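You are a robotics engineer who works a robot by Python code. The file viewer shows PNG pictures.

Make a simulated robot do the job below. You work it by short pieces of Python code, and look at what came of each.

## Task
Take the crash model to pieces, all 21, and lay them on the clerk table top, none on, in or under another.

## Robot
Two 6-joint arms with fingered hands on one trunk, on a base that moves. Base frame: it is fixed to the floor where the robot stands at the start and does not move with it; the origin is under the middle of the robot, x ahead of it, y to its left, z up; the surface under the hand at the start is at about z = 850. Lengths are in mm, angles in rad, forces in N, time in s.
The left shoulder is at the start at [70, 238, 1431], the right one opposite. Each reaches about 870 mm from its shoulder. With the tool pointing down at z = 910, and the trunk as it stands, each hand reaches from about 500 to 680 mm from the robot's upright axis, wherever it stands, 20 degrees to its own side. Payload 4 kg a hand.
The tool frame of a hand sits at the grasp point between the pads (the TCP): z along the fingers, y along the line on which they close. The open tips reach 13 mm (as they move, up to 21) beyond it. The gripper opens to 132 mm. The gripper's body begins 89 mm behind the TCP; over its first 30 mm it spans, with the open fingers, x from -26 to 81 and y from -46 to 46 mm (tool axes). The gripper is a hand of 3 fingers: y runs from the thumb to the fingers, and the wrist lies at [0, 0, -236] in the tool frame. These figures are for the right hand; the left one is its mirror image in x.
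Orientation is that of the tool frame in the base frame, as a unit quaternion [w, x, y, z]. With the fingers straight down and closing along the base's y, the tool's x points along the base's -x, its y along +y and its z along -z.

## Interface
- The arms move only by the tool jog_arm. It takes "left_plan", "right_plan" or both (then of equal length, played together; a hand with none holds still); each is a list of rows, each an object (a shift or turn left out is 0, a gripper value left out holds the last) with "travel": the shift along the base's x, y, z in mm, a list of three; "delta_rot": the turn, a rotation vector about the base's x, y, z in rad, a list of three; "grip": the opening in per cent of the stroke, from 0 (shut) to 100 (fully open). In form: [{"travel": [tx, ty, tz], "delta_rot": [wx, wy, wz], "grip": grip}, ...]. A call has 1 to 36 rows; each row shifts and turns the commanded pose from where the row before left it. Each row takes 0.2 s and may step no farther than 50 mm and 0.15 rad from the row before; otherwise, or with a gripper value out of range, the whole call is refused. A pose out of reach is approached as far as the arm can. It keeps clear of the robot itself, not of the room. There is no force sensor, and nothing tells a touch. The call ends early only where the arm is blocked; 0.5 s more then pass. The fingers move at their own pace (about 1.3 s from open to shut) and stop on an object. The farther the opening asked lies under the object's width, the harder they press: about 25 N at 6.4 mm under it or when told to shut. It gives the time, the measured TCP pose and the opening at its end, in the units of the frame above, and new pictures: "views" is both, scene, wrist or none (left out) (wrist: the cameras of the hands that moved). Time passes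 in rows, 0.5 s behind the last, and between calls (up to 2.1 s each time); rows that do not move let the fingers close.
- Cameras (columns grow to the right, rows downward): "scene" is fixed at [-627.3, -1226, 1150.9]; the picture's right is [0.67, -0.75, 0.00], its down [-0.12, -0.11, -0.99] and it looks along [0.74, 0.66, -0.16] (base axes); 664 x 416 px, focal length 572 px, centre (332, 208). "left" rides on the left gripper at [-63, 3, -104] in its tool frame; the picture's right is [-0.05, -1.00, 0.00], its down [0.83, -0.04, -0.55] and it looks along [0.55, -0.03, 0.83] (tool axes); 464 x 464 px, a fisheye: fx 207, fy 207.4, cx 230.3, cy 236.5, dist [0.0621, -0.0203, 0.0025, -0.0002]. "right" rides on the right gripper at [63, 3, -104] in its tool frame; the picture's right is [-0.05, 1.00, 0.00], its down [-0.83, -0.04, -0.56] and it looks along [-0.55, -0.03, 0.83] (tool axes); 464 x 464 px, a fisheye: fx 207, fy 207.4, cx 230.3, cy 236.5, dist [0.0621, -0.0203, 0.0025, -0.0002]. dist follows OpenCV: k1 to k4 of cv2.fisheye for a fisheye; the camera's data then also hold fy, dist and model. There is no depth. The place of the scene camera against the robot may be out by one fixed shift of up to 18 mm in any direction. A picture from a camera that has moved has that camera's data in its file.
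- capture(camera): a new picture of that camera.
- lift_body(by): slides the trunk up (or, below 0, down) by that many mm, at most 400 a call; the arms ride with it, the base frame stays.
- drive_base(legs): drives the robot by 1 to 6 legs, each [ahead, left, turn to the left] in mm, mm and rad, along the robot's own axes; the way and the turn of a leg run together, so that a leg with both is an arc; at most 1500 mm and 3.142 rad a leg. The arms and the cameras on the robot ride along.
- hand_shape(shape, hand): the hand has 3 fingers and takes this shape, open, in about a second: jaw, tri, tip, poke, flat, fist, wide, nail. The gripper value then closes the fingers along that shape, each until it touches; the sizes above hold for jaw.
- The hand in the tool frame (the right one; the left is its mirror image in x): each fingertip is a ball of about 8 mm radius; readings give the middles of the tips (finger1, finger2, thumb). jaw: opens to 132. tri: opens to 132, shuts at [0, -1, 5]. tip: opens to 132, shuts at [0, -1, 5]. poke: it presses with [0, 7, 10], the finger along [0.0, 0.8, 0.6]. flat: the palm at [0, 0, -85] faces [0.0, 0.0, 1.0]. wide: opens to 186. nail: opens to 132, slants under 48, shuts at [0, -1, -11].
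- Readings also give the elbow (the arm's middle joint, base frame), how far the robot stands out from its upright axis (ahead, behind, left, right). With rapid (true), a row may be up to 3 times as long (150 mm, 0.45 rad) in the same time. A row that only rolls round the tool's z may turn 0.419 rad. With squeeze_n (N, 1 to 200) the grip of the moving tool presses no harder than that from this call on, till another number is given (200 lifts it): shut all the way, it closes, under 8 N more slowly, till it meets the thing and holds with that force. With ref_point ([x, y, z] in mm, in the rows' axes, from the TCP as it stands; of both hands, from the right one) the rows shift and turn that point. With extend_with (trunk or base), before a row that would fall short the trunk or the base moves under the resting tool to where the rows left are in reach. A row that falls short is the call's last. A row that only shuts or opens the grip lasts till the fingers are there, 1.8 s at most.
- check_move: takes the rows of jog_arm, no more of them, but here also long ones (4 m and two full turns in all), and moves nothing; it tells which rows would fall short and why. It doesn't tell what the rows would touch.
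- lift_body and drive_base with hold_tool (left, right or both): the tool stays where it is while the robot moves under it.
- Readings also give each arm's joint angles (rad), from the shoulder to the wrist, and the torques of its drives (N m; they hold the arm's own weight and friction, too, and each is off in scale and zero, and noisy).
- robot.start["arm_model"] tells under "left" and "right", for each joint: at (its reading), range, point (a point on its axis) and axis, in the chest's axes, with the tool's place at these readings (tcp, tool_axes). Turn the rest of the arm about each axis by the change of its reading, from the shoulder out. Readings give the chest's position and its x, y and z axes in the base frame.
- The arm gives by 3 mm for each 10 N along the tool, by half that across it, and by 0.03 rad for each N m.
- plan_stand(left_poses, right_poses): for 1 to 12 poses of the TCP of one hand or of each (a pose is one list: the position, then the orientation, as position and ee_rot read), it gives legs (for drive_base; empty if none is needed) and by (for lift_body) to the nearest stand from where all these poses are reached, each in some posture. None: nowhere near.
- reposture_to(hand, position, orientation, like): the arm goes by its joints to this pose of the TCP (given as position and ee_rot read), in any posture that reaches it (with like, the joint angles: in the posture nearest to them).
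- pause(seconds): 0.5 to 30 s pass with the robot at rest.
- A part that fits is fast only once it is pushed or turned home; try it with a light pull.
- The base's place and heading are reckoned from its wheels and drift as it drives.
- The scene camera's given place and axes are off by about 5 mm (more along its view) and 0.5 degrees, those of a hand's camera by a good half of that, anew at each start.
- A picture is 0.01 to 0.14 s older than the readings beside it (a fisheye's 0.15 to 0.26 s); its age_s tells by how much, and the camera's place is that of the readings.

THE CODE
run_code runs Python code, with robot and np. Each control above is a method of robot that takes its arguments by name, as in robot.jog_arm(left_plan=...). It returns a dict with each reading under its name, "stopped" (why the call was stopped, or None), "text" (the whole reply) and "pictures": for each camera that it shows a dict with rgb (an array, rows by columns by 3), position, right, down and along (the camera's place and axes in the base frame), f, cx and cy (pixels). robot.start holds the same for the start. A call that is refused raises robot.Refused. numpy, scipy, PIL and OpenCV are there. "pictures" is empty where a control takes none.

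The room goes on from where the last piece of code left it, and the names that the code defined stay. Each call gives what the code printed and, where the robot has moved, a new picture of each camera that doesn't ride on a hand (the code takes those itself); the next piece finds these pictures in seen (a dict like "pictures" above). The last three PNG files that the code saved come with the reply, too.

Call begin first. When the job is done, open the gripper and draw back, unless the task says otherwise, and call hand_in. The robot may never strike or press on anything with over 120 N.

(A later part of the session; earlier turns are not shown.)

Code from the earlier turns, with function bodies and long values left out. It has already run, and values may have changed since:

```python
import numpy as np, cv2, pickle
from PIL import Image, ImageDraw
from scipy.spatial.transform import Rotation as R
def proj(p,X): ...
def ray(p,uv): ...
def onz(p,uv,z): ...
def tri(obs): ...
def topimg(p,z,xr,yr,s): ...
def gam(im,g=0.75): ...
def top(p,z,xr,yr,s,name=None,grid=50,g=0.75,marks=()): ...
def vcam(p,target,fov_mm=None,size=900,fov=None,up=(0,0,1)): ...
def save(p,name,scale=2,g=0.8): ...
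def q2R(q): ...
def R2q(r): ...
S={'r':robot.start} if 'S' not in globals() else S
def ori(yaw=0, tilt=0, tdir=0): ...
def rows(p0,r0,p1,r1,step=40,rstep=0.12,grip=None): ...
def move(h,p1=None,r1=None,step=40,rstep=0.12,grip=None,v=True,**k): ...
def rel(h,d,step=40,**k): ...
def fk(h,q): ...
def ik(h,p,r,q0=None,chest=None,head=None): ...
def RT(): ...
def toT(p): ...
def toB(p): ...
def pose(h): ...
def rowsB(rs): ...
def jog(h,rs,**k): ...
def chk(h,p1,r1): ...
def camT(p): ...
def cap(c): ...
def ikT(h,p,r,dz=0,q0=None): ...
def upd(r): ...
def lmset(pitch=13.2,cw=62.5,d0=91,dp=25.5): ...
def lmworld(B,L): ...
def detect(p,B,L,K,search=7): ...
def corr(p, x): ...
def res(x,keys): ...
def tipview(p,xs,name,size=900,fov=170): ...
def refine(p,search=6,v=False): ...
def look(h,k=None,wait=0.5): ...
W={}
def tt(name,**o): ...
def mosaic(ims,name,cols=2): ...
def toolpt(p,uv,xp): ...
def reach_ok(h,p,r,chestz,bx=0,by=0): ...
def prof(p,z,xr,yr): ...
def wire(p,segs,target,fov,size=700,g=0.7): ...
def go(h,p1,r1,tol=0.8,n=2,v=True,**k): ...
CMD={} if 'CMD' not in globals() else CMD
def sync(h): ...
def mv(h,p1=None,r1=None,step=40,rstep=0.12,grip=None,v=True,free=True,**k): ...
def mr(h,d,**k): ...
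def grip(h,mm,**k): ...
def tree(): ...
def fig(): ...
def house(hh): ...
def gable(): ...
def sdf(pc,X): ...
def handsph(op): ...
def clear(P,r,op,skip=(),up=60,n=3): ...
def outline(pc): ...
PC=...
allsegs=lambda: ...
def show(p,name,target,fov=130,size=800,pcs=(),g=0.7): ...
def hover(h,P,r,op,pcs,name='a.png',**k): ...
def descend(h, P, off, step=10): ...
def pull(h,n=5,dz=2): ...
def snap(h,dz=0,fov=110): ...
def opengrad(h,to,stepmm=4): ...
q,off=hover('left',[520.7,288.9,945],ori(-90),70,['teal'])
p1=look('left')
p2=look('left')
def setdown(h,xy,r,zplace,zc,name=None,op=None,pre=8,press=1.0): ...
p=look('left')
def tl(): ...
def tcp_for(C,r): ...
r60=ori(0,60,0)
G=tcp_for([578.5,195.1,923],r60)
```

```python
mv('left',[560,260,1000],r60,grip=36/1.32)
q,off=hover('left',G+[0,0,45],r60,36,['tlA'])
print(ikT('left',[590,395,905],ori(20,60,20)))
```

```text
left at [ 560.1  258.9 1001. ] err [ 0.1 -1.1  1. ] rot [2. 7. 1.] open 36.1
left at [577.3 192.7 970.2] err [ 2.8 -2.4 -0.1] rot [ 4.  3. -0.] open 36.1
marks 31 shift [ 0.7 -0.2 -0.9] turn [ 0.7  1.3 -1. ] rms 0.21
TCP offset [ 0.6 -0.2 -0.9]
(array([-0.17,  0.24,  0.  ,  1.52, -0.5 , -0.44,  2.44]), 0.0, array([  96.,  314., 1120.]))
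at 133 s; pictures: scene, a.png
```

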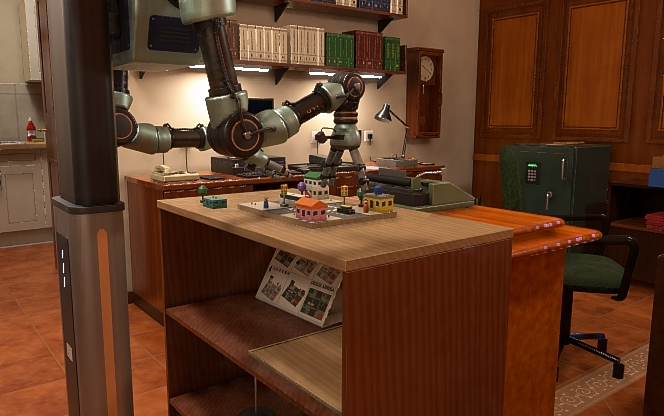

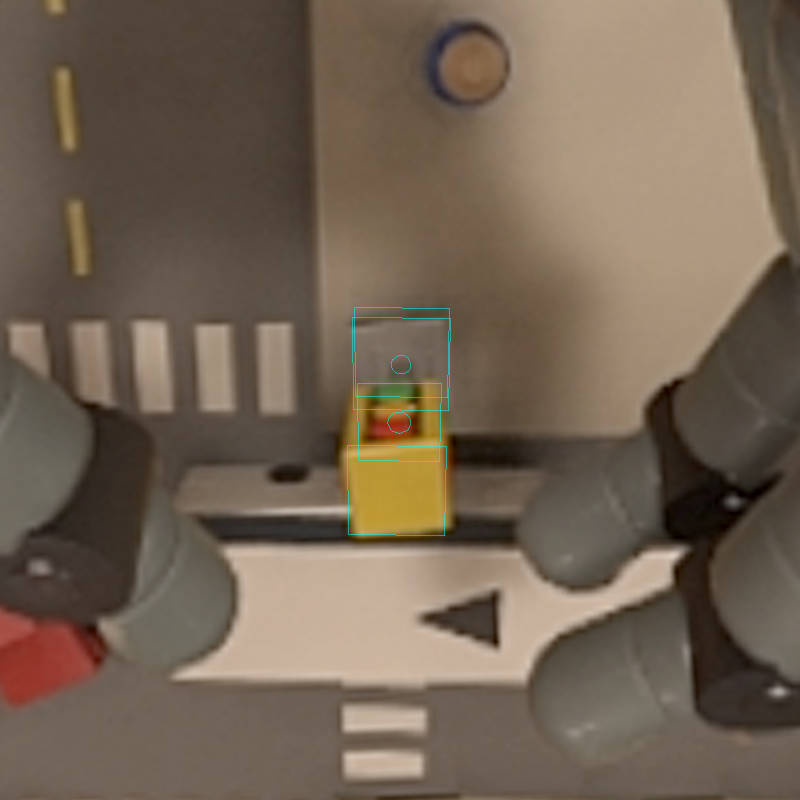

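```python
def tipsW(p,off=np.zeros(3)): return np.array([p['tcp'][0]+off+p['tcp'][1].apply(t) for t in p['tips']])
def fix(h,P,v=True):
    p=look(h); q,x=refine(p,v=v); off=np.zeros(3)
    if x is not None:
        T=p['tcp'][0]; off=R.from_rotvec(x[3:6]).apply(T-p['position'])+q['position']-T
    d=np.array(P,float)-(p['tcp'][0]+off); print('left to go',np.round(d,1))
    if np.abs(d).max()>0.8: mr(h,d*0.8,v=False,free=False)
    return q,off
descend('left',G,off)
q,off=fix('left',G)
ims=[]; snap('left',0,90)
grip('left',7,squeeze_n=20)
p1=snap('left',0,90); print(tipsW(p1))
mosaic(ims,'a.png')
```

```text
left at [571.5 197.5 925.8] err [-0.4  0.6 -0.4] rot [2. 1. 1.] open 36.1
marks 26 shift [ 1.4 -0.3 -0.4] turn [ 1.5  0.7 -2.2] rms 0.18
left to go [ 1.7 -1.9 -0.3]
opening 13.1 [[-11.6, 13.6, 4.8], [11.7, 13.5, 5.6], [0.4, -12.6, 2.8]]
[[583.28 209.44 933.49]
 [572.27 209.46 912.94]
 [575.47 183.3  923.99]]
at 137 s; pictures: scene, a.png
```

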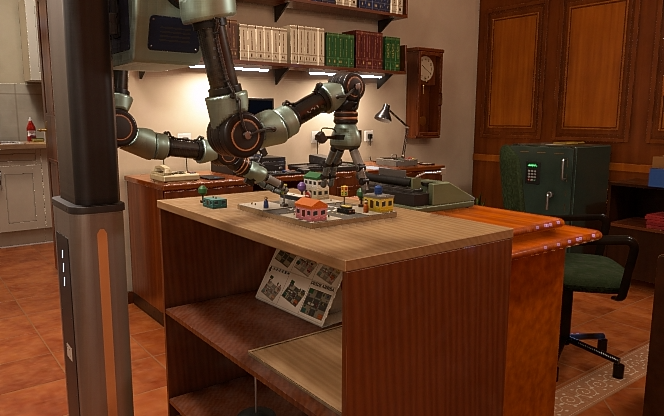

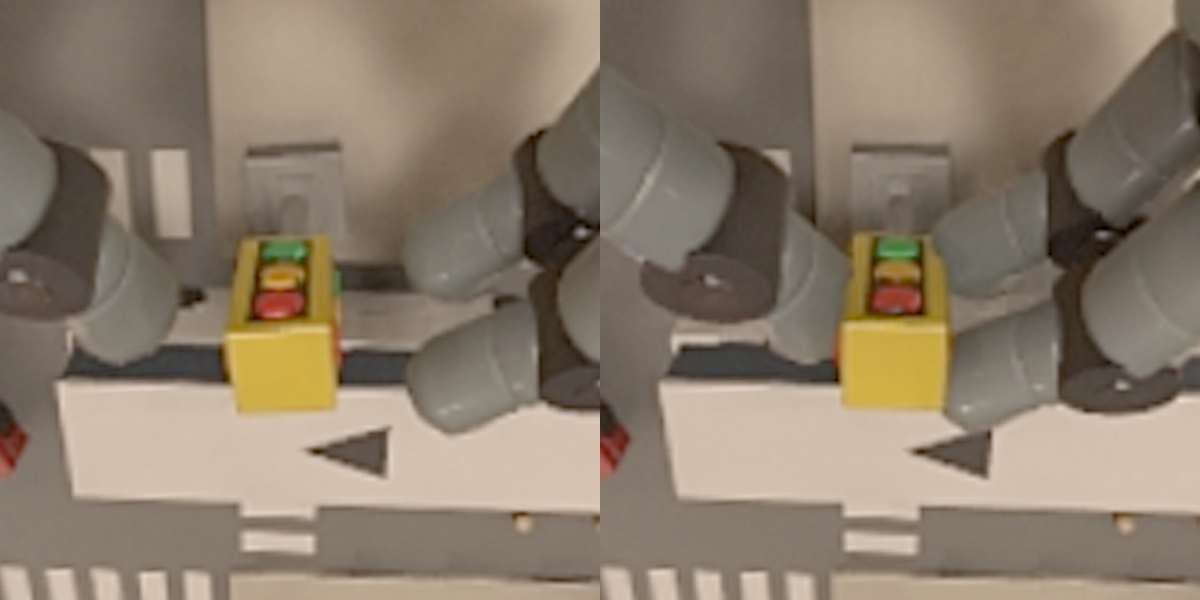

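```python
ims=[]; zg=CMD['left'][0][2]
pull('left',6,2); snap('left',0,90)
mr('left',[0,0,25],step=10); snap('left',0,90)
mosaic(ims,'a.png'); print(zg)
```

```text
[573.28 195.89 925.8 ] [2.89, -1.08, -1.67, 7.98, -0.31, 1.04, 0.17]
    [-1.   0.3 -0.4] [2.88, -0.88, -1.67, 8.43, -0.24, 0.9, 0.11] 13.0 [[-12.8, 13.2, 5.4], [11.7, 13.5, 5.6], [0.4, -12.6, 2.8]]
    [0.5 1.3 0.6] [2.35, -1.32, -1.67, 8.44, -0.31, 0.91, 0.11] 13.0 [[-12.8, 13.2, 5.4], [11.7, 13.5, 5.6], [0.4, -12.6, 2.8]]
    [-0.9 -0.1  0.4] [2.35, -1.5, -1.62, 8.35, -0.29, 0.95, 0.13] 13.0 [[-12.8, 13.2, 5.4], [11.7, 13.5, 5.6], [0.4, -12.6, 2.8]]
    [-1.  -0.3  0.6] [3.11, -0.96, -1.64, 8.14, -0.23, 0.94, 0.21] 13.0 [[-12.8, 13.2, 5.4], [11.7, 13.5, 5.6], [0.4, -12.6, 2.8]]
    [-0.2  0.1 -0.5] [3.01, -1.56, -1.66, 8.42, -0.38, 0.94, 0.13] 13.0 [[-12.8, 13.2, 5.4], [11.7, 13.5, 5.6], [0.4, -12.6, 2.8]]
    [-0.8 -0.7  0.3] [2.85, -0.72, -1.67, 8.14, -0.26, 0.96, 0.23] 12.8 [[-11.7, 13.3, 4.8], [11.7, 13.5, 5.6], [0.4, -12.6, 2.8]]
left at [572.9 196.1 963.5] err [-0.3  0.6  0.7] rot [ 1.  3. -2.] open 12.8
925.8461154971175
at 142 s; pictures: scene, a.png
```

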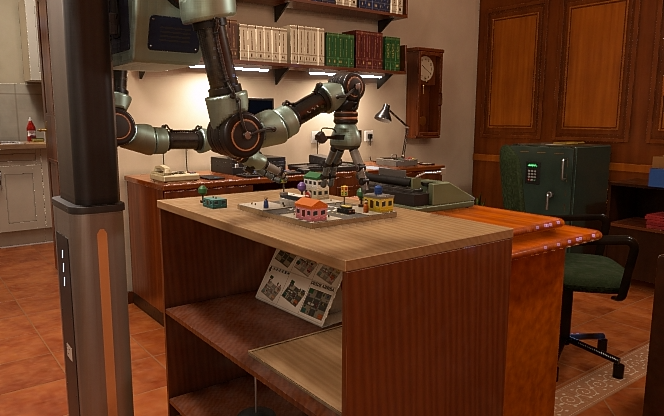

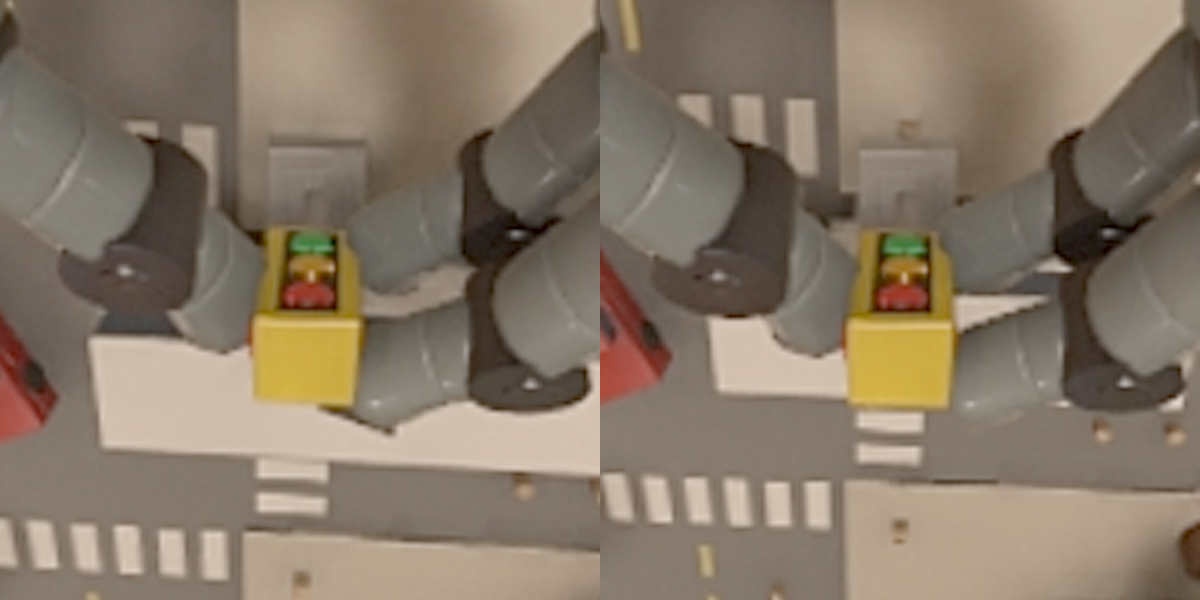

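```python
rp=ori(25,60,25); Pp=[570,600,zg-18]
print(ikT('left',Pp,rp),chk('left',[570,600,1000],rp),clear(Pp,rp,40,skip=['tlA']))
mv('left',[573,196,1000],step=15)
setdown('left',Pp[:2],rp,zg-18,1000,press=0.5)
ims=[]; snap('left',-20,130)
opengrad('left',40); snap('left',-20,130)
mosaic(ims,'a.png')
```

```text
(array([-0.13,  0.64,  0.  ,  1.21, -0.27, -0.21,  2.64]), 0.0, array([ 116.,  430., 1173.])) every row is in reach [(44.2, 'treeA'), (95.0, 'teal'), (202.7, 'board')]
!! fell short or off; resynced
left at [572.4 195.9 980.4] err [ -0.6  -0.1 -19.6] rot [1. 2. 1.] open 12.8
Traceback (most recent call last):
  File "code35", line 4, in <module>
    mv('left',[573,196,1000],step=15)
    ~~^^^^^^^^^^^^^^^^^^^^^^^^^^^^^^^
RuntimeError: move fell short
at 143 s; pictures: scene
```

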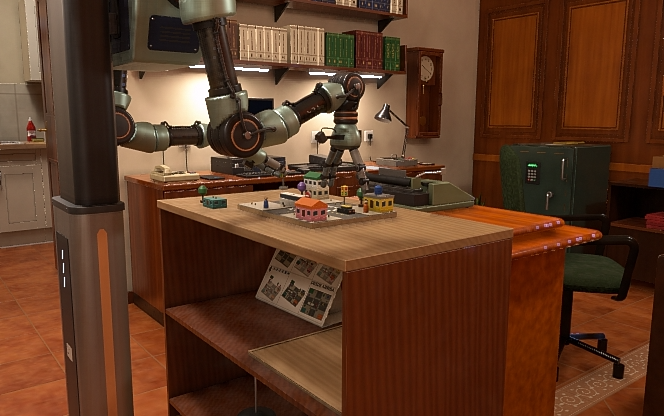

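```python
print([k for k in S['r'].keys()][-8:]); print(S['r']['text'][-400:])
mv('left',[575,300,980],r60,step=25)
setdown('left',Pp[:2],rp,zg-18,980,press=0.5)
ims=[]; snap('left',-20,130)
opengrad('left',40); snap('left',-20,130)
mosaic(ims,'a.png')
```

```text
['robot x, y, heading', 'stands out', 'chest position', 'chest axes', 'pictures', 'arm_model', "left joints allow a turn about the tool's z of", 'left hand out of reach, approached as far as the arm can']
76, -1.03, -0.44, 6.19, 0.03, 0.08, -0.09]
right_elbow: [131.3, -263.3, 1116.6]
left joints allow a turn about the tool's z of: [4.363, -1.396]
trunk travel left (down, up): [-877.0, 63.0]
robot x, y, heading: [47.6, -11.7, -0.185]
stands out: [545.0, 262.0, 301.0, 321.0]
chest position: [51.9, -9.6, 1431.0]
chest axes: [[0.9824, -0.1866, -0.0014], [0.1866, 0.9824, 0.0003], [0.0013, -0.0006, 1.0]]
left at [575.3 299.8 981.5] err [ 0.3 -0.2  1.5] rot [-4. -4. -5.] open 12.7
left at [571.8 599.2 916.5] err [ 1.8 -0.8  0.7] rot [ 1. -3. -3.] open 12.7
    [3.6, 7.93, -1.65, 6.01, -0.41, 0.39, 0.09] 12.7
left at [570.1 598.2 906.8] err [-0.4 -1.6 -0.5] rot [ 0. -0. -2.] open 12.8
    [4.05, 7.56, -1.68, 5.7, -0.48, 0.4, 0.18] 12.8
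opened 39.2
at 153 s; pictures: scene, a.png
```

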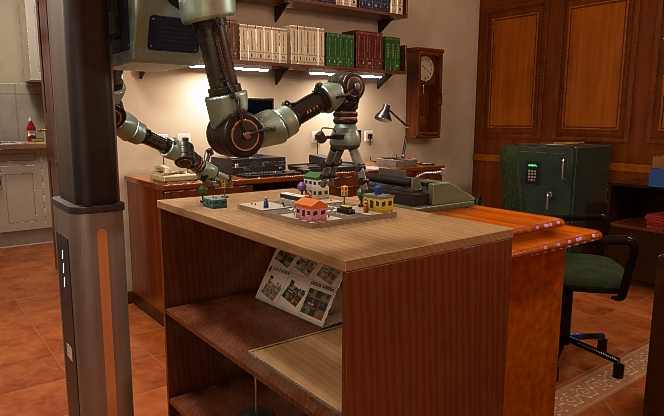

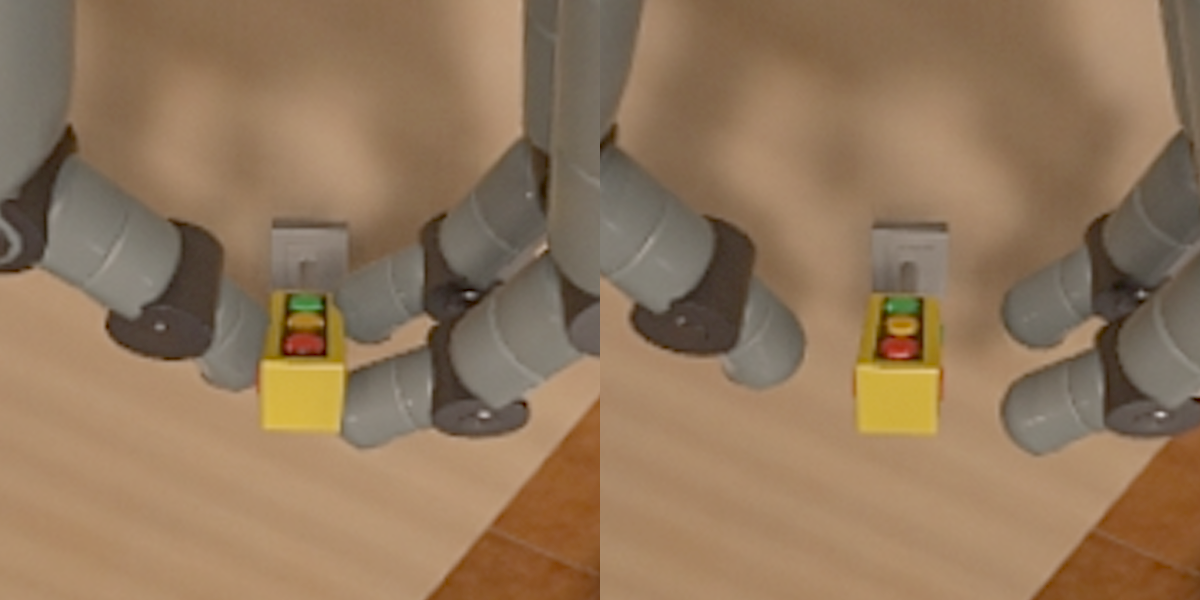

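```python
mr('left',[0,0,75],step=15)
PC['tlA']['at']=[574,600,848,25]
mv('left',[575,420,990],ori(0,40,0))
mv('left',[600,260,990],ori(-90))
print(clear([621.7,207,888],ori(-90),50,skip=['bus']))
q,off=hover('left',[621.7,207,945],ori(-90),50,['bus'])
```

```text
left at [571.6 599.1 980.6] err [ 1.1 -0.7 -1.7] rot [ 0. -0. -2.] open 39.4
left at [573.6 420.2 989.2] err [-1.4  0.2 -0.8] rot [ 6. -3.  1.] open 39.4
left at [600.4 260.6 989.5] err [ 0.4  0.6 -0.5] rot [-4.  1.  0.] open 39.4
[(10.3, 'board'), (44.3, 'blue'), (60.2, 'red')]
left at [621.  207.9 945.7] err [-0.7  0.9  0.7] rot [ 2. -4.  0.] open 49.2
marks 31 shift [ 2.6 -1.3 -0.3] turn [0.9 1.6 0.5] rms 0.16
TCP offset [ 2.4 -1.2 -0.3]
at 162 s; pictures: scene, a.png
```

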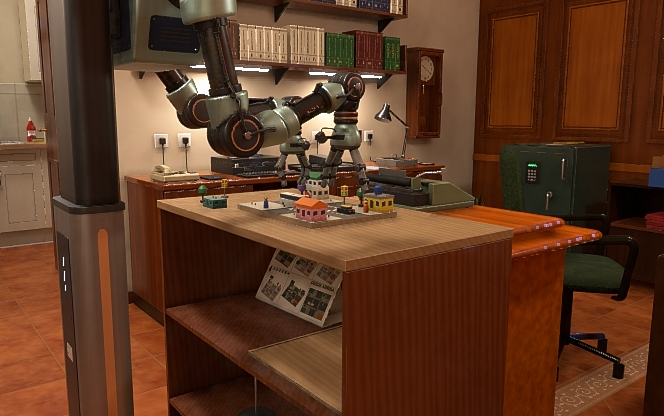

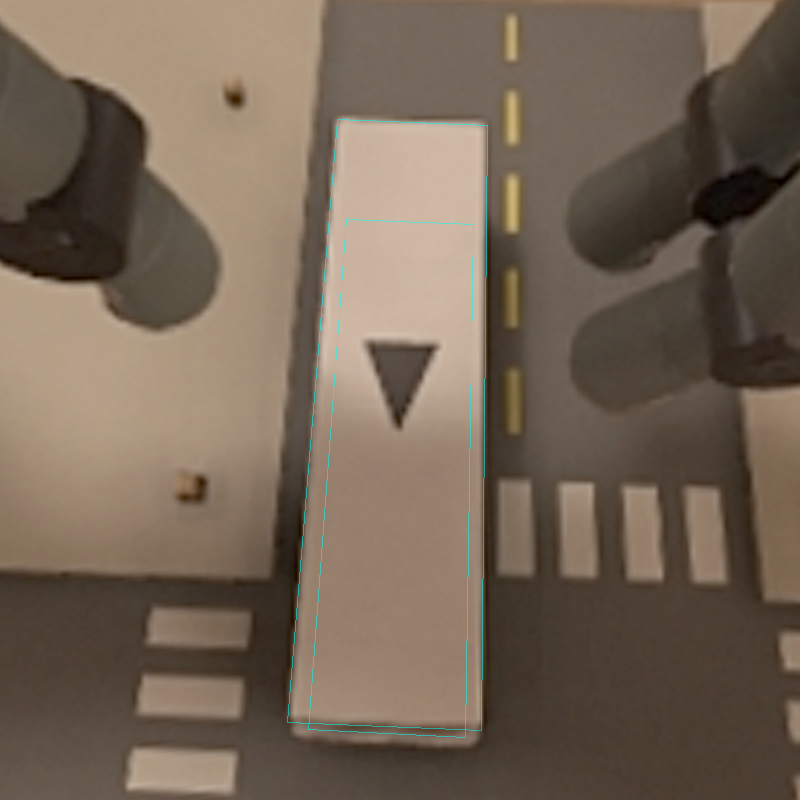

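```python
G=np.array([621.7,207,886]); descend('left',G,off); q,off=fix('left',G)
ims=[]; grip('left',25,squeeze_n=25); snap('left',0,170); zg=CMD['left'][0][2]
pull('left',6,2); mr('left',[0,0,15],step=8); snap('left',0,170)
mosaic(ims,'a.png'); print(zg)
```

```text
left at [620.5 206.7 885.3] err [ 1.3 -1.4 -0.3] rot [-0. -1.  0.] open 49.2
marks 18 shift [ 1.  -0.5  0.1] turn [ 0.5 -0.2  0.6] rms 0.31
left to go [0.2 0.7 0.1]
opening 31.1 [[-12.2, 21.5, 3.9], [11.8, 22.2, 4.7], [-0.2, -20.7, 2.1]]
    [620.87 206.83 885.3 ] [11.3, -0.9, -1.62, 7.58, -0.37, -0.6, 0.19]
    [0.7 0.2 0.4] [10.48, -0.03, -1.69, 6.86, -0.29, -0.68, 0.12] 31.2 [[-12.2, 21.5, 3.9], [11.8, 22.2, 4.7], [-0.2, -20.7, 2.1]]
    [-0.5 -0.1 -0.3] [9.9, -0.24, -1.62, 7.44, -0.39, -0.94, 0.15] 31.1 [[-12.2, 21.5, 3.9], [11.8, 22.2, 4.7], [-0.2, -20.7, 2.1]]
    [-2.   0.8  0.3] [11.22, -0.75, -1.71, 7.13, -0.26, 0.06, 0.14] 31.1 [[-12.2, 21.5, 3.9], [11.8, 22.2, 4.7], [-0.2, -20.7, 2.1]]
    [-0.6  0.  -1.1] [11.04, -0.81, -1.62, 8.13, -0.38, -0.03, 0.16] 30.8 [[-12.2, 21.5, 3.9], [11.8, 22.2, 4.7], [-0.2, -20.7, 2.1]]
    [-1.2  0.5  0.9] [11.53, -0.26, -1.67, 7.77, -0.24, -0.08, 0.11] 30.8 [[-12.2, 21.5, 3.9], [11.8, 22.2, 4.7], [-0.2, -20.7, 2.1]]
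    [-0.7  0.4  0.3] [10.91, -0.73, -1.69, 8.06, -0.29, -0.06, 0.13] 30.8 [[-12.2, 21.5, 3.9], [11.8, 22.2, 4.7], [-0.2, -20.7, 2.1]]
left at [619.1 207.8 913. ] err [-0.5  0.2  0.5] rot [ 1. -2.  0.] open 30.8
885.4850895403719
at 170 s; pictures: scene, a.png
```

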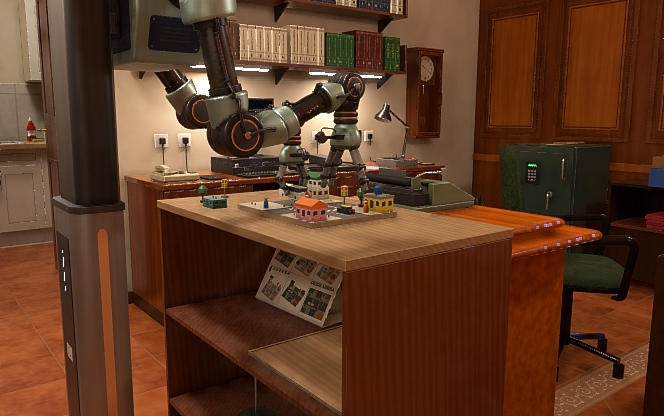

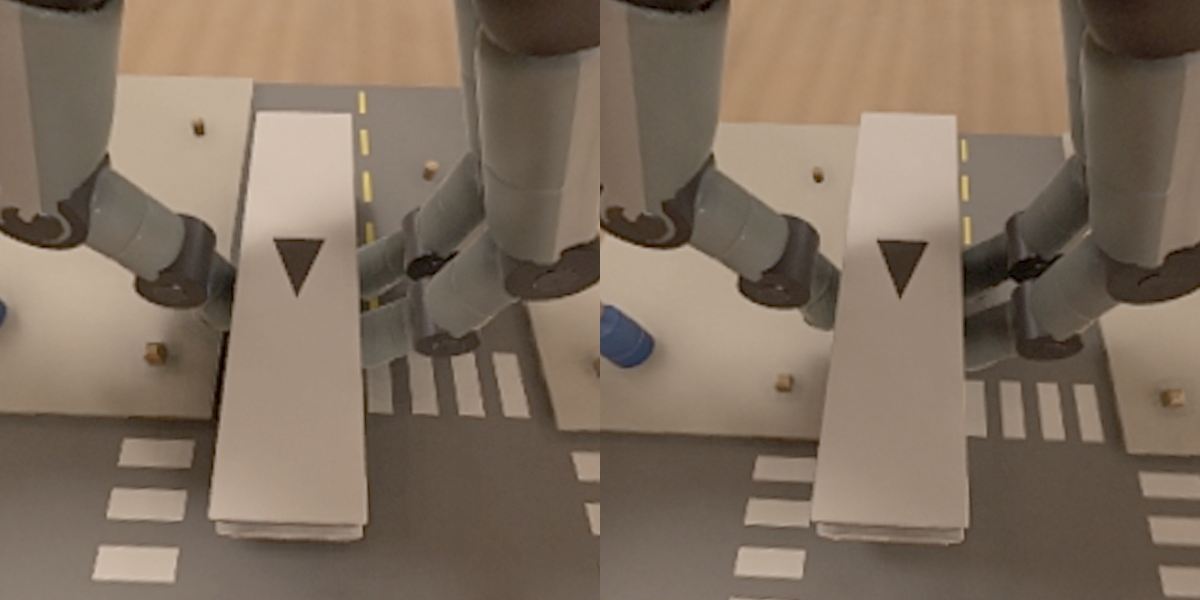

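```python
print(clear([540,445,zg-16],ori(-90),50,skip=['bus']))
setdown('left',[540,445],ori(-90),zg-16,950,press=0.7)
opengrad('left',50); ims=[]; snap('left',0,200)
mr('left',[0,0,85],step=20)
PC['bus']['at']=[540,445,848,0]
mv('left',[520,260,955],ori(-180))
q,off=hover('left',[519.5,207,935],ori(-180),32,['blue'],name='b.png')
ims.append(wire(W['d'],outline(PC['blue']),[519.5,207,885],70,600))
ims.append(wire(W['j'],outline(PC['blue']),[519.5,207,885],70,600))
ims.append(wire(W['b'],outline(PC['blue']),[519.5,207,885],70,600))
mosaic(ims,'a.png')
```

```text
[(17.4, 'teal'), (76.7, 'treeA'), (88.8, 'board')]
left at [540.1 445.3 876.2] err [ 0.1  0.3 -1.3] rot [2. 5. 0.] open 29.7
    [8.25, 5.26, -1.61, 7.38, -0.39, 0.05, 0.21] 29.7
left at [540.6 445.9 869.7] err [0.6 0.8 0.9] rot [2. 4. 0.] open 29.7
    [8.64, 4.87, -1.65, 6.52, -0.39, 0.28, 0.1] 29.7
opened 50.6
left at [541.7 446.5 953.6] err [ 1.7  1.4 -0.2] rot [3. 2. 0.] open 51.1
left at [519.3 260.8 955.1] err [-0.7  0.8  0.1] rot [-1.  8. -1.] open 51.1
left at [520.8 207.3 936.2] err [1.3 0.3 1.2] rot [ 0. -4.  1.] open 37.1
marks 24 shift [-0.  -0.8  0.7] turn [ 1.9 -0.8  1.8] rms 0.14
TCP offset [ 0.  -0.4  0.7]
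at 186 s; pictures: scene, b.png, a.png
```

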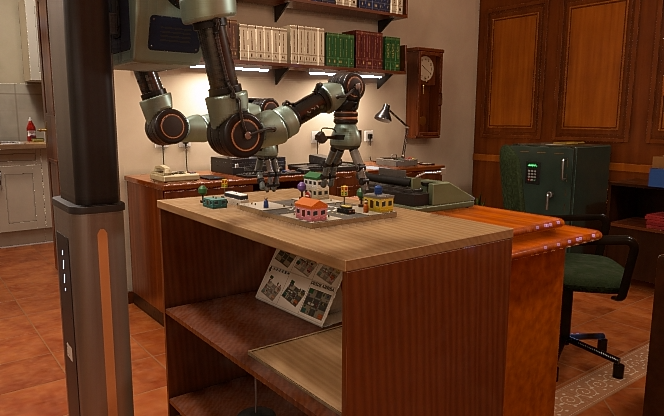

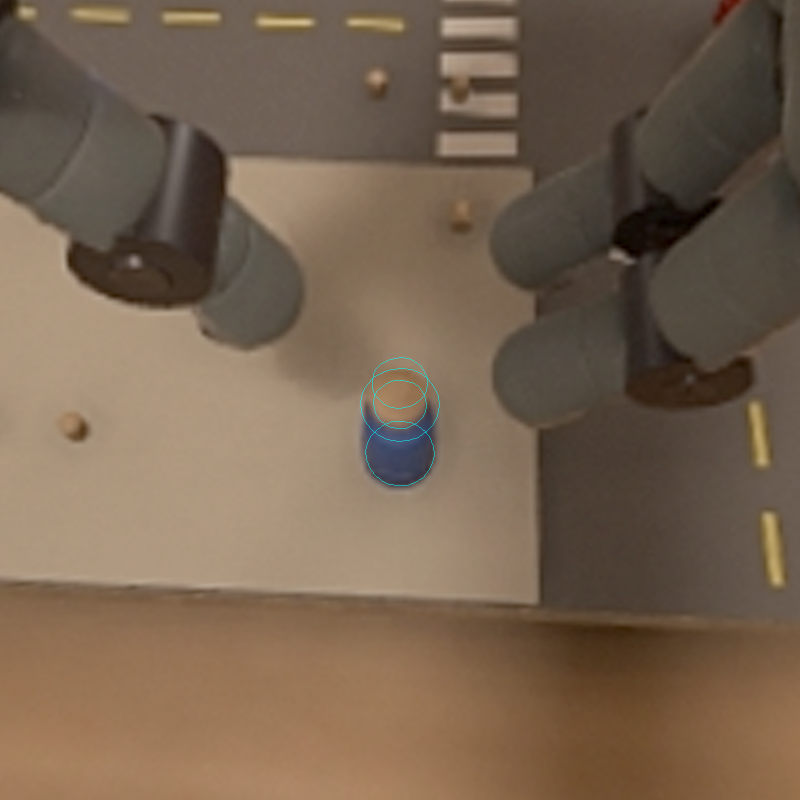

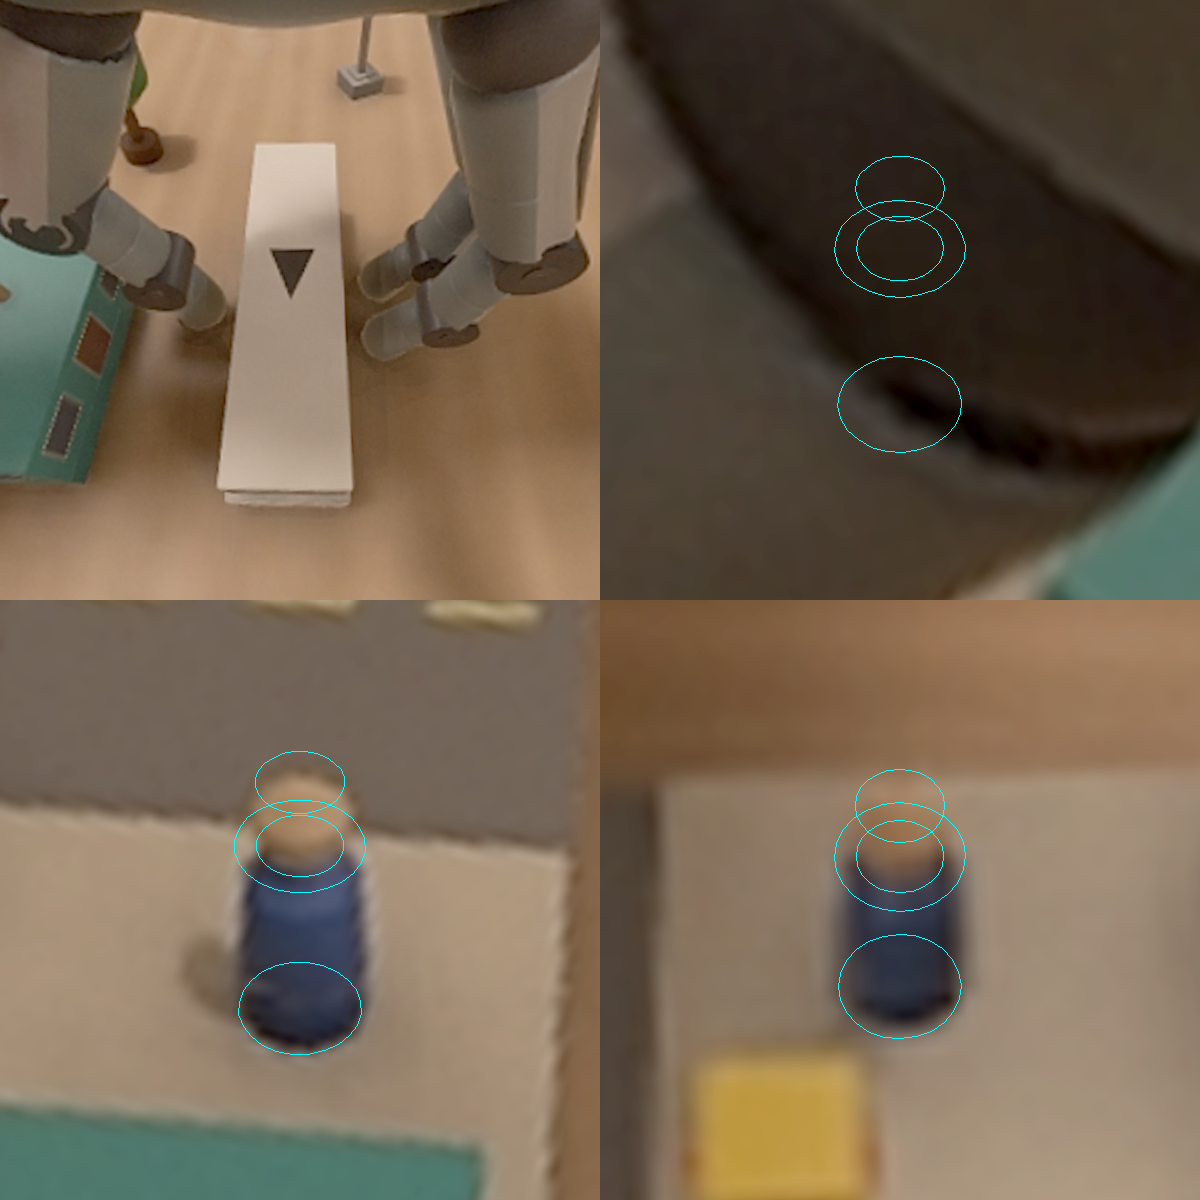

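```python
G=np.array([519.4,209.0,885]); descend('left',G+[0,0,3],off); q,off=fix('left',G)
ims=[]; snap('left',0,80); grip('left',4,squeeze_n=20); snap('left',0,80); zg=CMD['left'][0][2]
pull('left',5,2); snap('left',0,80)
mosaic(ims,'a.png'); print(zg)
```

```text
left at [517.  209.6 886.6] err [-1.9  0.2  0.2] rot [-2. -0.  0.] open 31.3
marks 18 shift [ 0.8 -0.1  0.1] turn [ 2.7 -1.2  0.2] rms 0.16
left to go [ 1.6 -1.2 -1.7]
opening 8.9 [[-12.2, 11.2, 4.8], [12.0, 6.9, 2.3], [0.1, -9.8, 3.0]]
    [518.7  209.48 886.6 ] [7.05, -0.98, -1.66, 7.44, -0.04, -0.12, 0.15]
    [-0.8  1.1  0.6] [7.79, -1.73, -1.64, 7.91, -0.01, 0.07, 0.15] 8.4 [[-12.2, 11.2, 4.8], [12.0, 6.9, 2.3], [-0.2, -9.3, 2.8]]
    [0.  0.4 0.4] [7.11, -1.03, -1.68, 7.55, -0.12, -0.21, 0.16] 7.4 [[-12.2, 11.2, 4.8], [12.1, 8.5, 5.2], [-0.2, -9.3, 2.8]]
    [0.6 0.2 0.5] [7.6, -0.54, -1.67, 7.74, -0.23, -0.09, 0.13] 7.9 [[-12.2, 11.2, 4.8], [12.1, 8.5, 5.2], [-0.2, -9.3, 2.8]]
    [-0.3  0.5  1.1] [7.22, -0.97, -1.66, 7.55, -0.36, -0.04, 0.14] 7.5 [[-12.2, 11.2, 4.8], [12.1, 8.5, 5.2], [-0.2, -9.3, 2.8]]
    [-0.7  0.9  0.6] [6.91, -0.94, -1.64, 7.62, -0.37, -0.06, 0.13] 7.5 [[-12.2, 11.2, 4.8], [12.1, 8.5, 5.2], [-0.2, -9.3, 2.8]]
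885.1307636849957
at 194 s; pictures: scene, a.png
```

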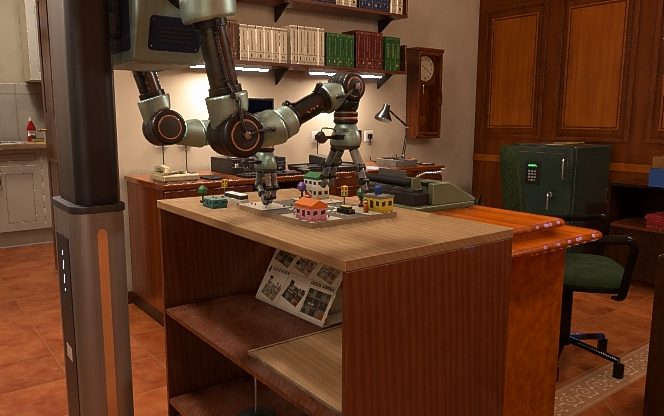

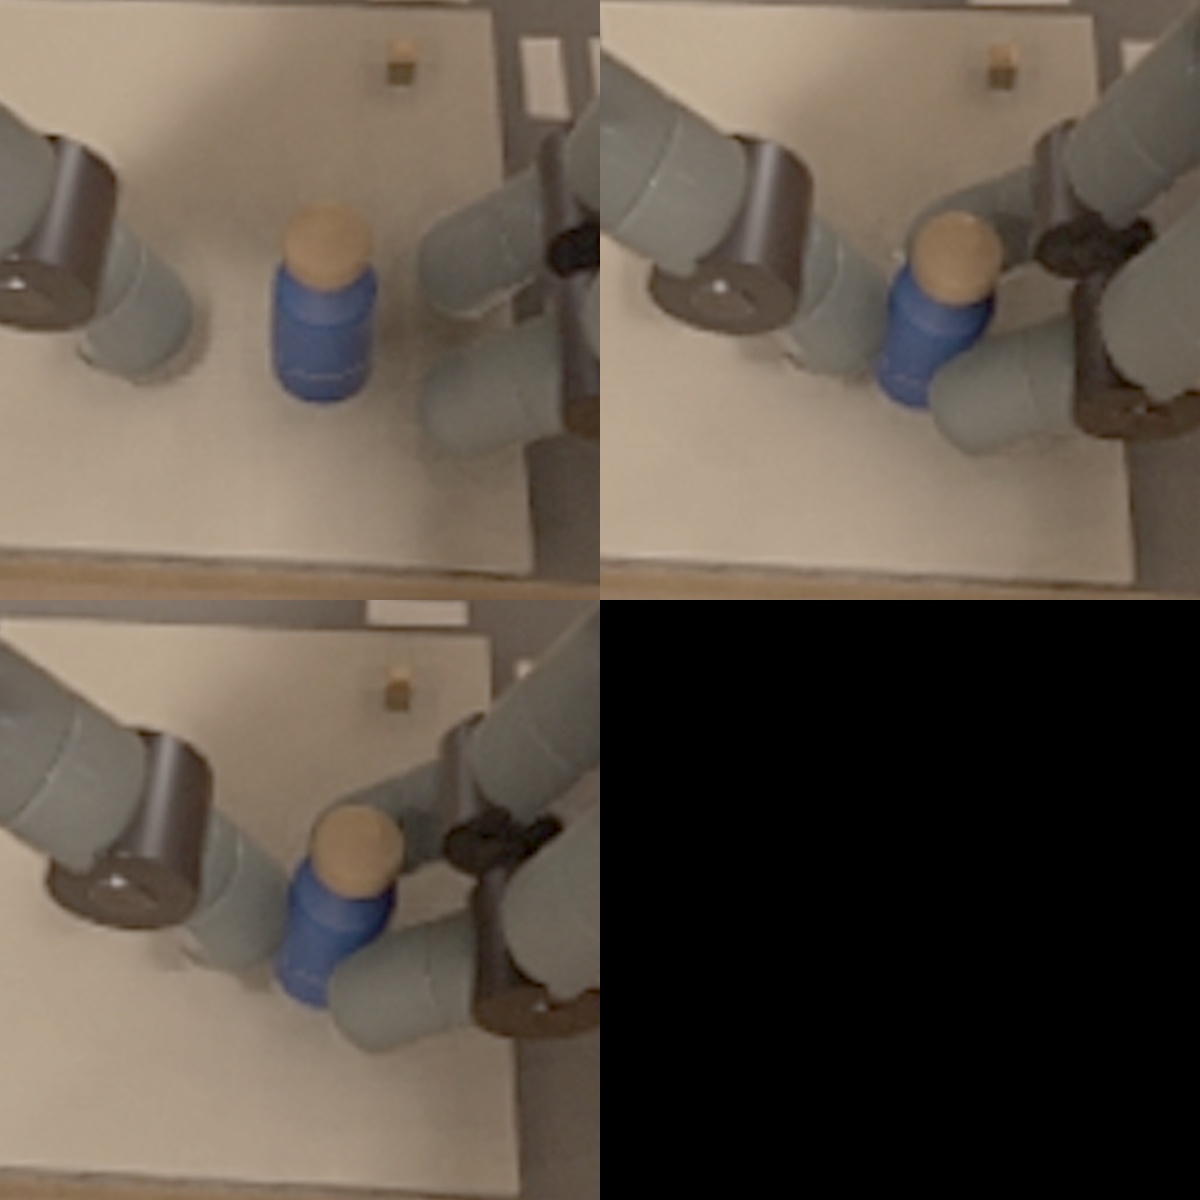

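```python
ims=[]; mr('left',[0,0,30],step=10); snap('left',0,80)
print(chk('left',[430,310,925],ori(-180)),chk('left',[430,310,867],ori(-180)),clear([430,310,867],ori(-180),32,skip=['blue']))
setdown('left',[430,310],ori(-180),zg-18,925,press=0.3); snap('left',0,80)
opengrad('left',32); snap('left',0,80)
mosaic(ims,'a.png')
```

```text
left at [519.5 208.6 925.3] err [-0.1  0.1  0.2] rot [ 3. -2.  0.] open 7.5
every row is in reach every row is in reach [(36.3, 'teal'), (36.9, 'board'), (91.5, 'bus')]
left at [430.5 312.  874.4] err [ 0.5  2.  -0.7] rot [ 1.  1. -1.] open 7.3
    [3.82, 2.52, -1.66, 7.63, -0.38, 0.12, 0.17] 7.3
left at [430.1 310.7 867.6] err [-0.   0.1  0.8] rot [ 1. -1. -1.] open 7.3
    [4.43, 2.32, -1.67, 7.07, -0.37, 0.06, 0.11] 7.3
opened 30.7
at 201 s; pictures: scene, a.png
```

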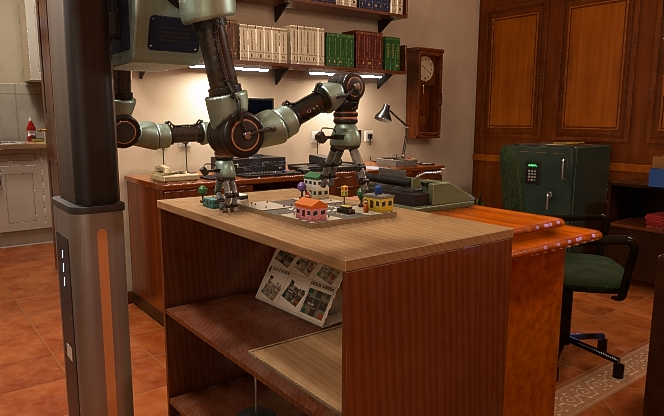

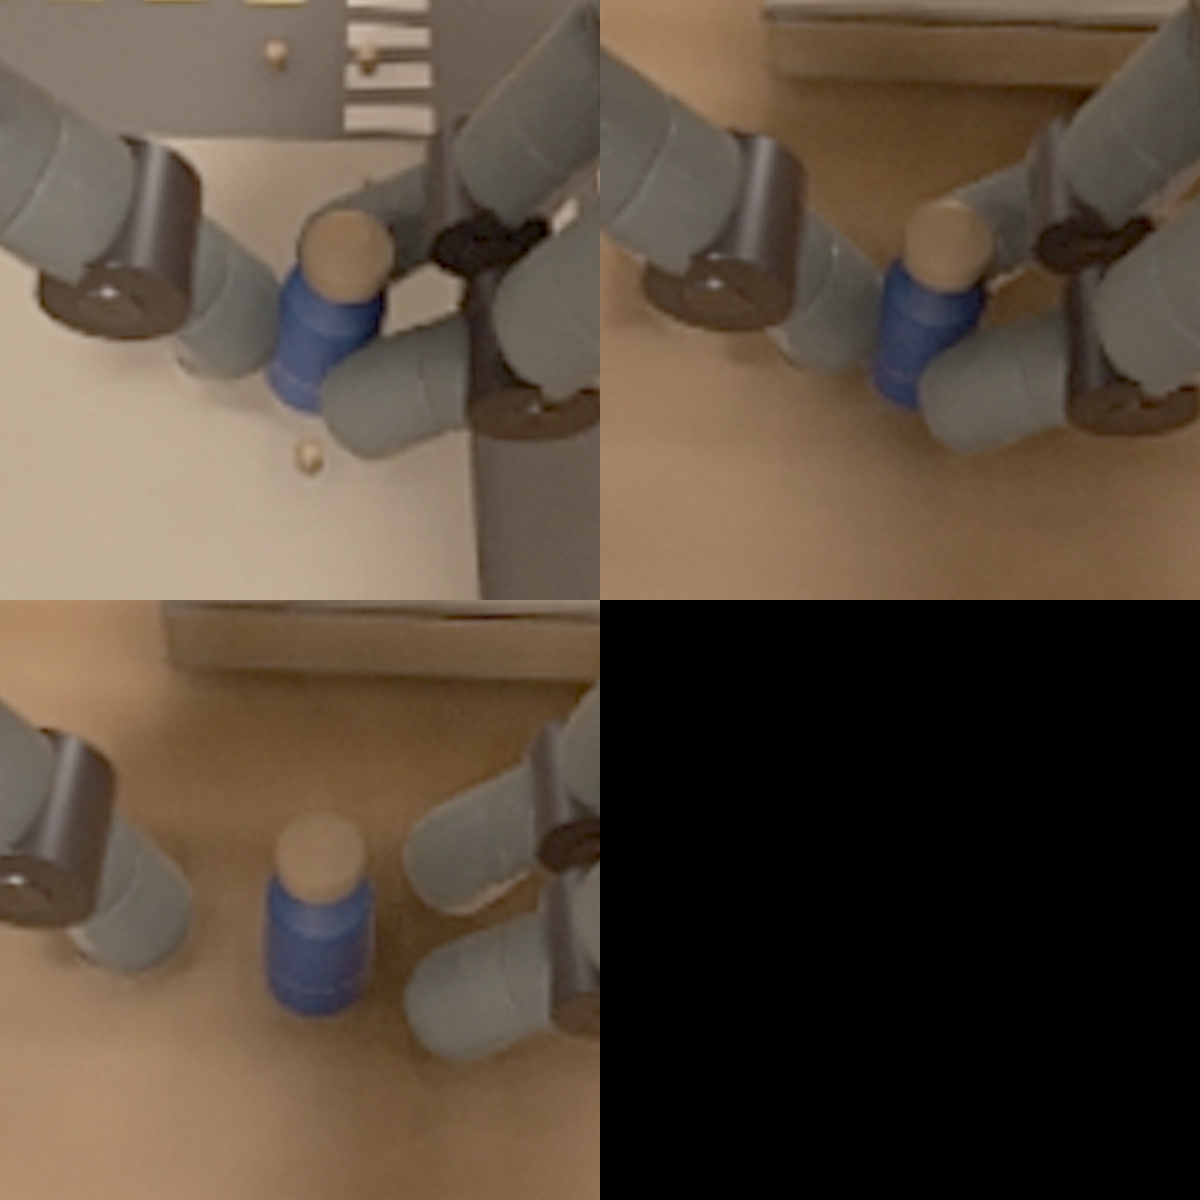

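```python
mr('left',[0,0,80],step=20)
PC['blue']['at']=[430,308,848,0]
mv('left',[600,290,1030],ori(-180))
r=upd(robot.drive_base(legs=[[30,0,0]])); print(S['r']['robot x, y, heading'],toT(S['r']['chest position']))
upd(robot.pause(seconds=1)); sync('left'); sync('right')
p=look('left'); W['m'],x=refine(p,v=True)
mv('left',[660,290,1010],ori(-180)); p=look('left'); W['n'],x=refine(p,v=True)
mv('left',[660,420,1000],ori(-180)); p=look('left'); W['o'],x=refine(p,v=True)
Q={k:vcam(W[k],[773,289,915],150,600) for k in 'mnoc'}
mosaic([gam(Q[k]['rgb'],0.7) for k in 'mnoc'],'a.png')
```

```text
left at [429.7 311.4 946.3] err [-0.5  0.8 -0.5] rot [ 1. -1.  3.] open 31.4
left at [ 599.9  288.9 1029.3] err [-0.1 -1.1 -0.7] rot [-2.  2. -1.] open 31.4
[79.3, -18.7, -0.189] [  87.81    0.64 1431.4 ]
marks 37 shift [-0.2 -0.9 -0.7] turn [ 2.4 -0.   0.5] rms 0.15
left at [ 659.   288.4 1012.8] err [-1.  -1.6  2.8] rot [-2.  2. -1.] open 31.4
marks 39 shift [-1.8  1.9  0.2] turn [ 0.9 -0.6 -0.1] rms 0.16
left at [ 659.6  419.1 1001.1] err [-0.4 -0.9  1.1] rot [-2.  2. -1.] open 31.3
marks 30 shift [-0.9 -0.  -0.1] turn [ 1.5 -0.   0.8] rms 0.09
at 210 s; pictures: scene, a.png
```

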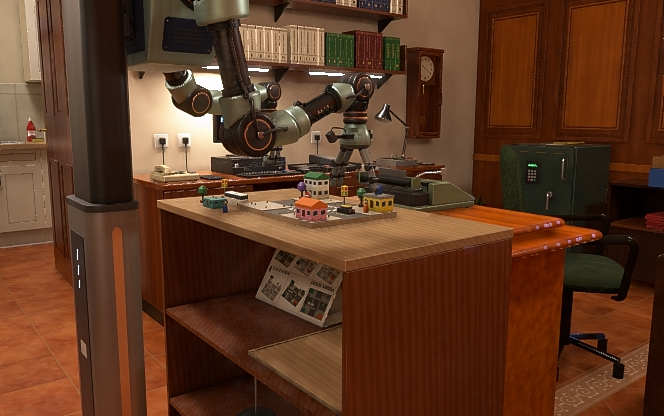

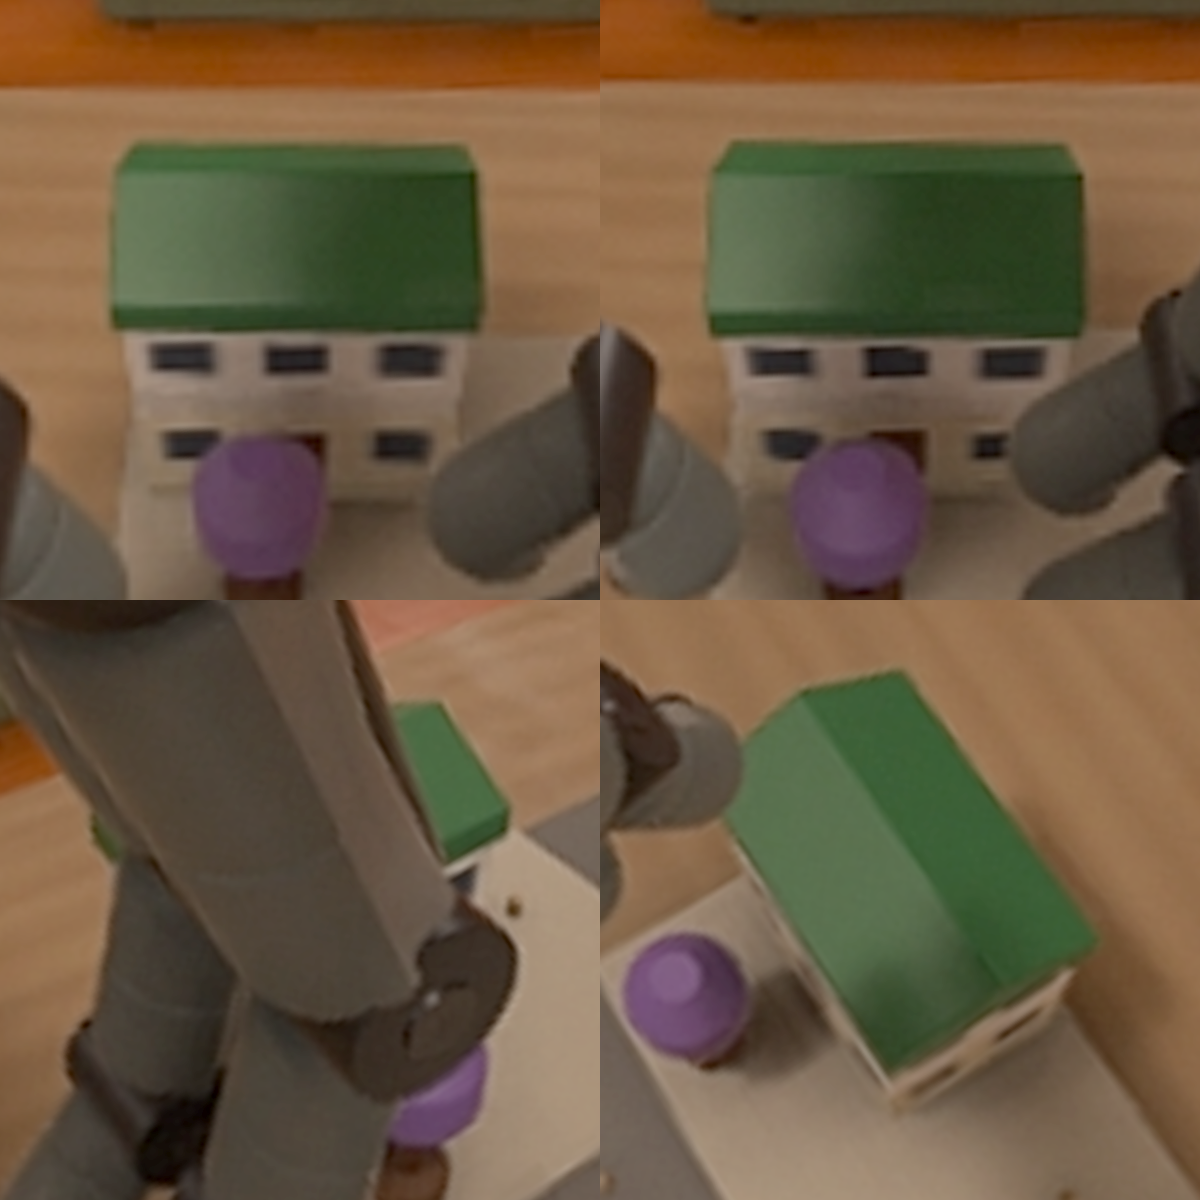

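```python
def tq(name,**o):
    X,e=tri([(Q[k],uv) for k,uv in o.items()]); print(name,np.round(X,1),np.abs(e).max()); return X
tq('ridgeL',m=(117,172),n=(712-600,173),c=(805-600,690-600))
tq('ridgeR',m=(475,172),n=(1081-600,175),c=(1000-600,985-600))
tq('farL',m=(135,146),n=(732-600,142),c=(903-600,670-600))
tq('farR',m=(465,147),n=(1063-600,146),c=(1098-600,938-600))
tq('nearR',m=(483,311),n=(1084-600,315),c=(888-600,1060-600),o=(510,808-600))
def onx(q,uv,x): v=ray(q,np.array(uv,float)); return q['position']+v*(x-q['position'][0])/v[0]
for uv in [(300,311),(300,330)]: print(onx(Q['m'],uv,745.3))
for uv in [(127,335),(465,335),(300,412),(300,416),(435,495)]: print(onx(Q['m'],uv,747))
Q['i']=vcam(W['i'],[773,289,915],130,900)
Image.fromarray(gam(Q['i']['rgb'],0.7)).save('a.png')
```

```text
ridgeL [773.6 330.5 956.5] 1.0
ridgeR [772.1 249.3 958.2] 3.4
farL [800.  330.6 942.3] 2.0
farR [799.6 248.9 942.8] 1.8
nearR [744.8 249.5 943.5] 6.6
[745.3  288.63 941.34]
[745.3  288.63 935.06]
[747.   327.79 930.83]
[747.   251.53 932.01]
[747.   288.65 903.07]
[747.   288.65 901.48]
[747.   253.07 867.97]
at 210 s; pictures: a.png
```

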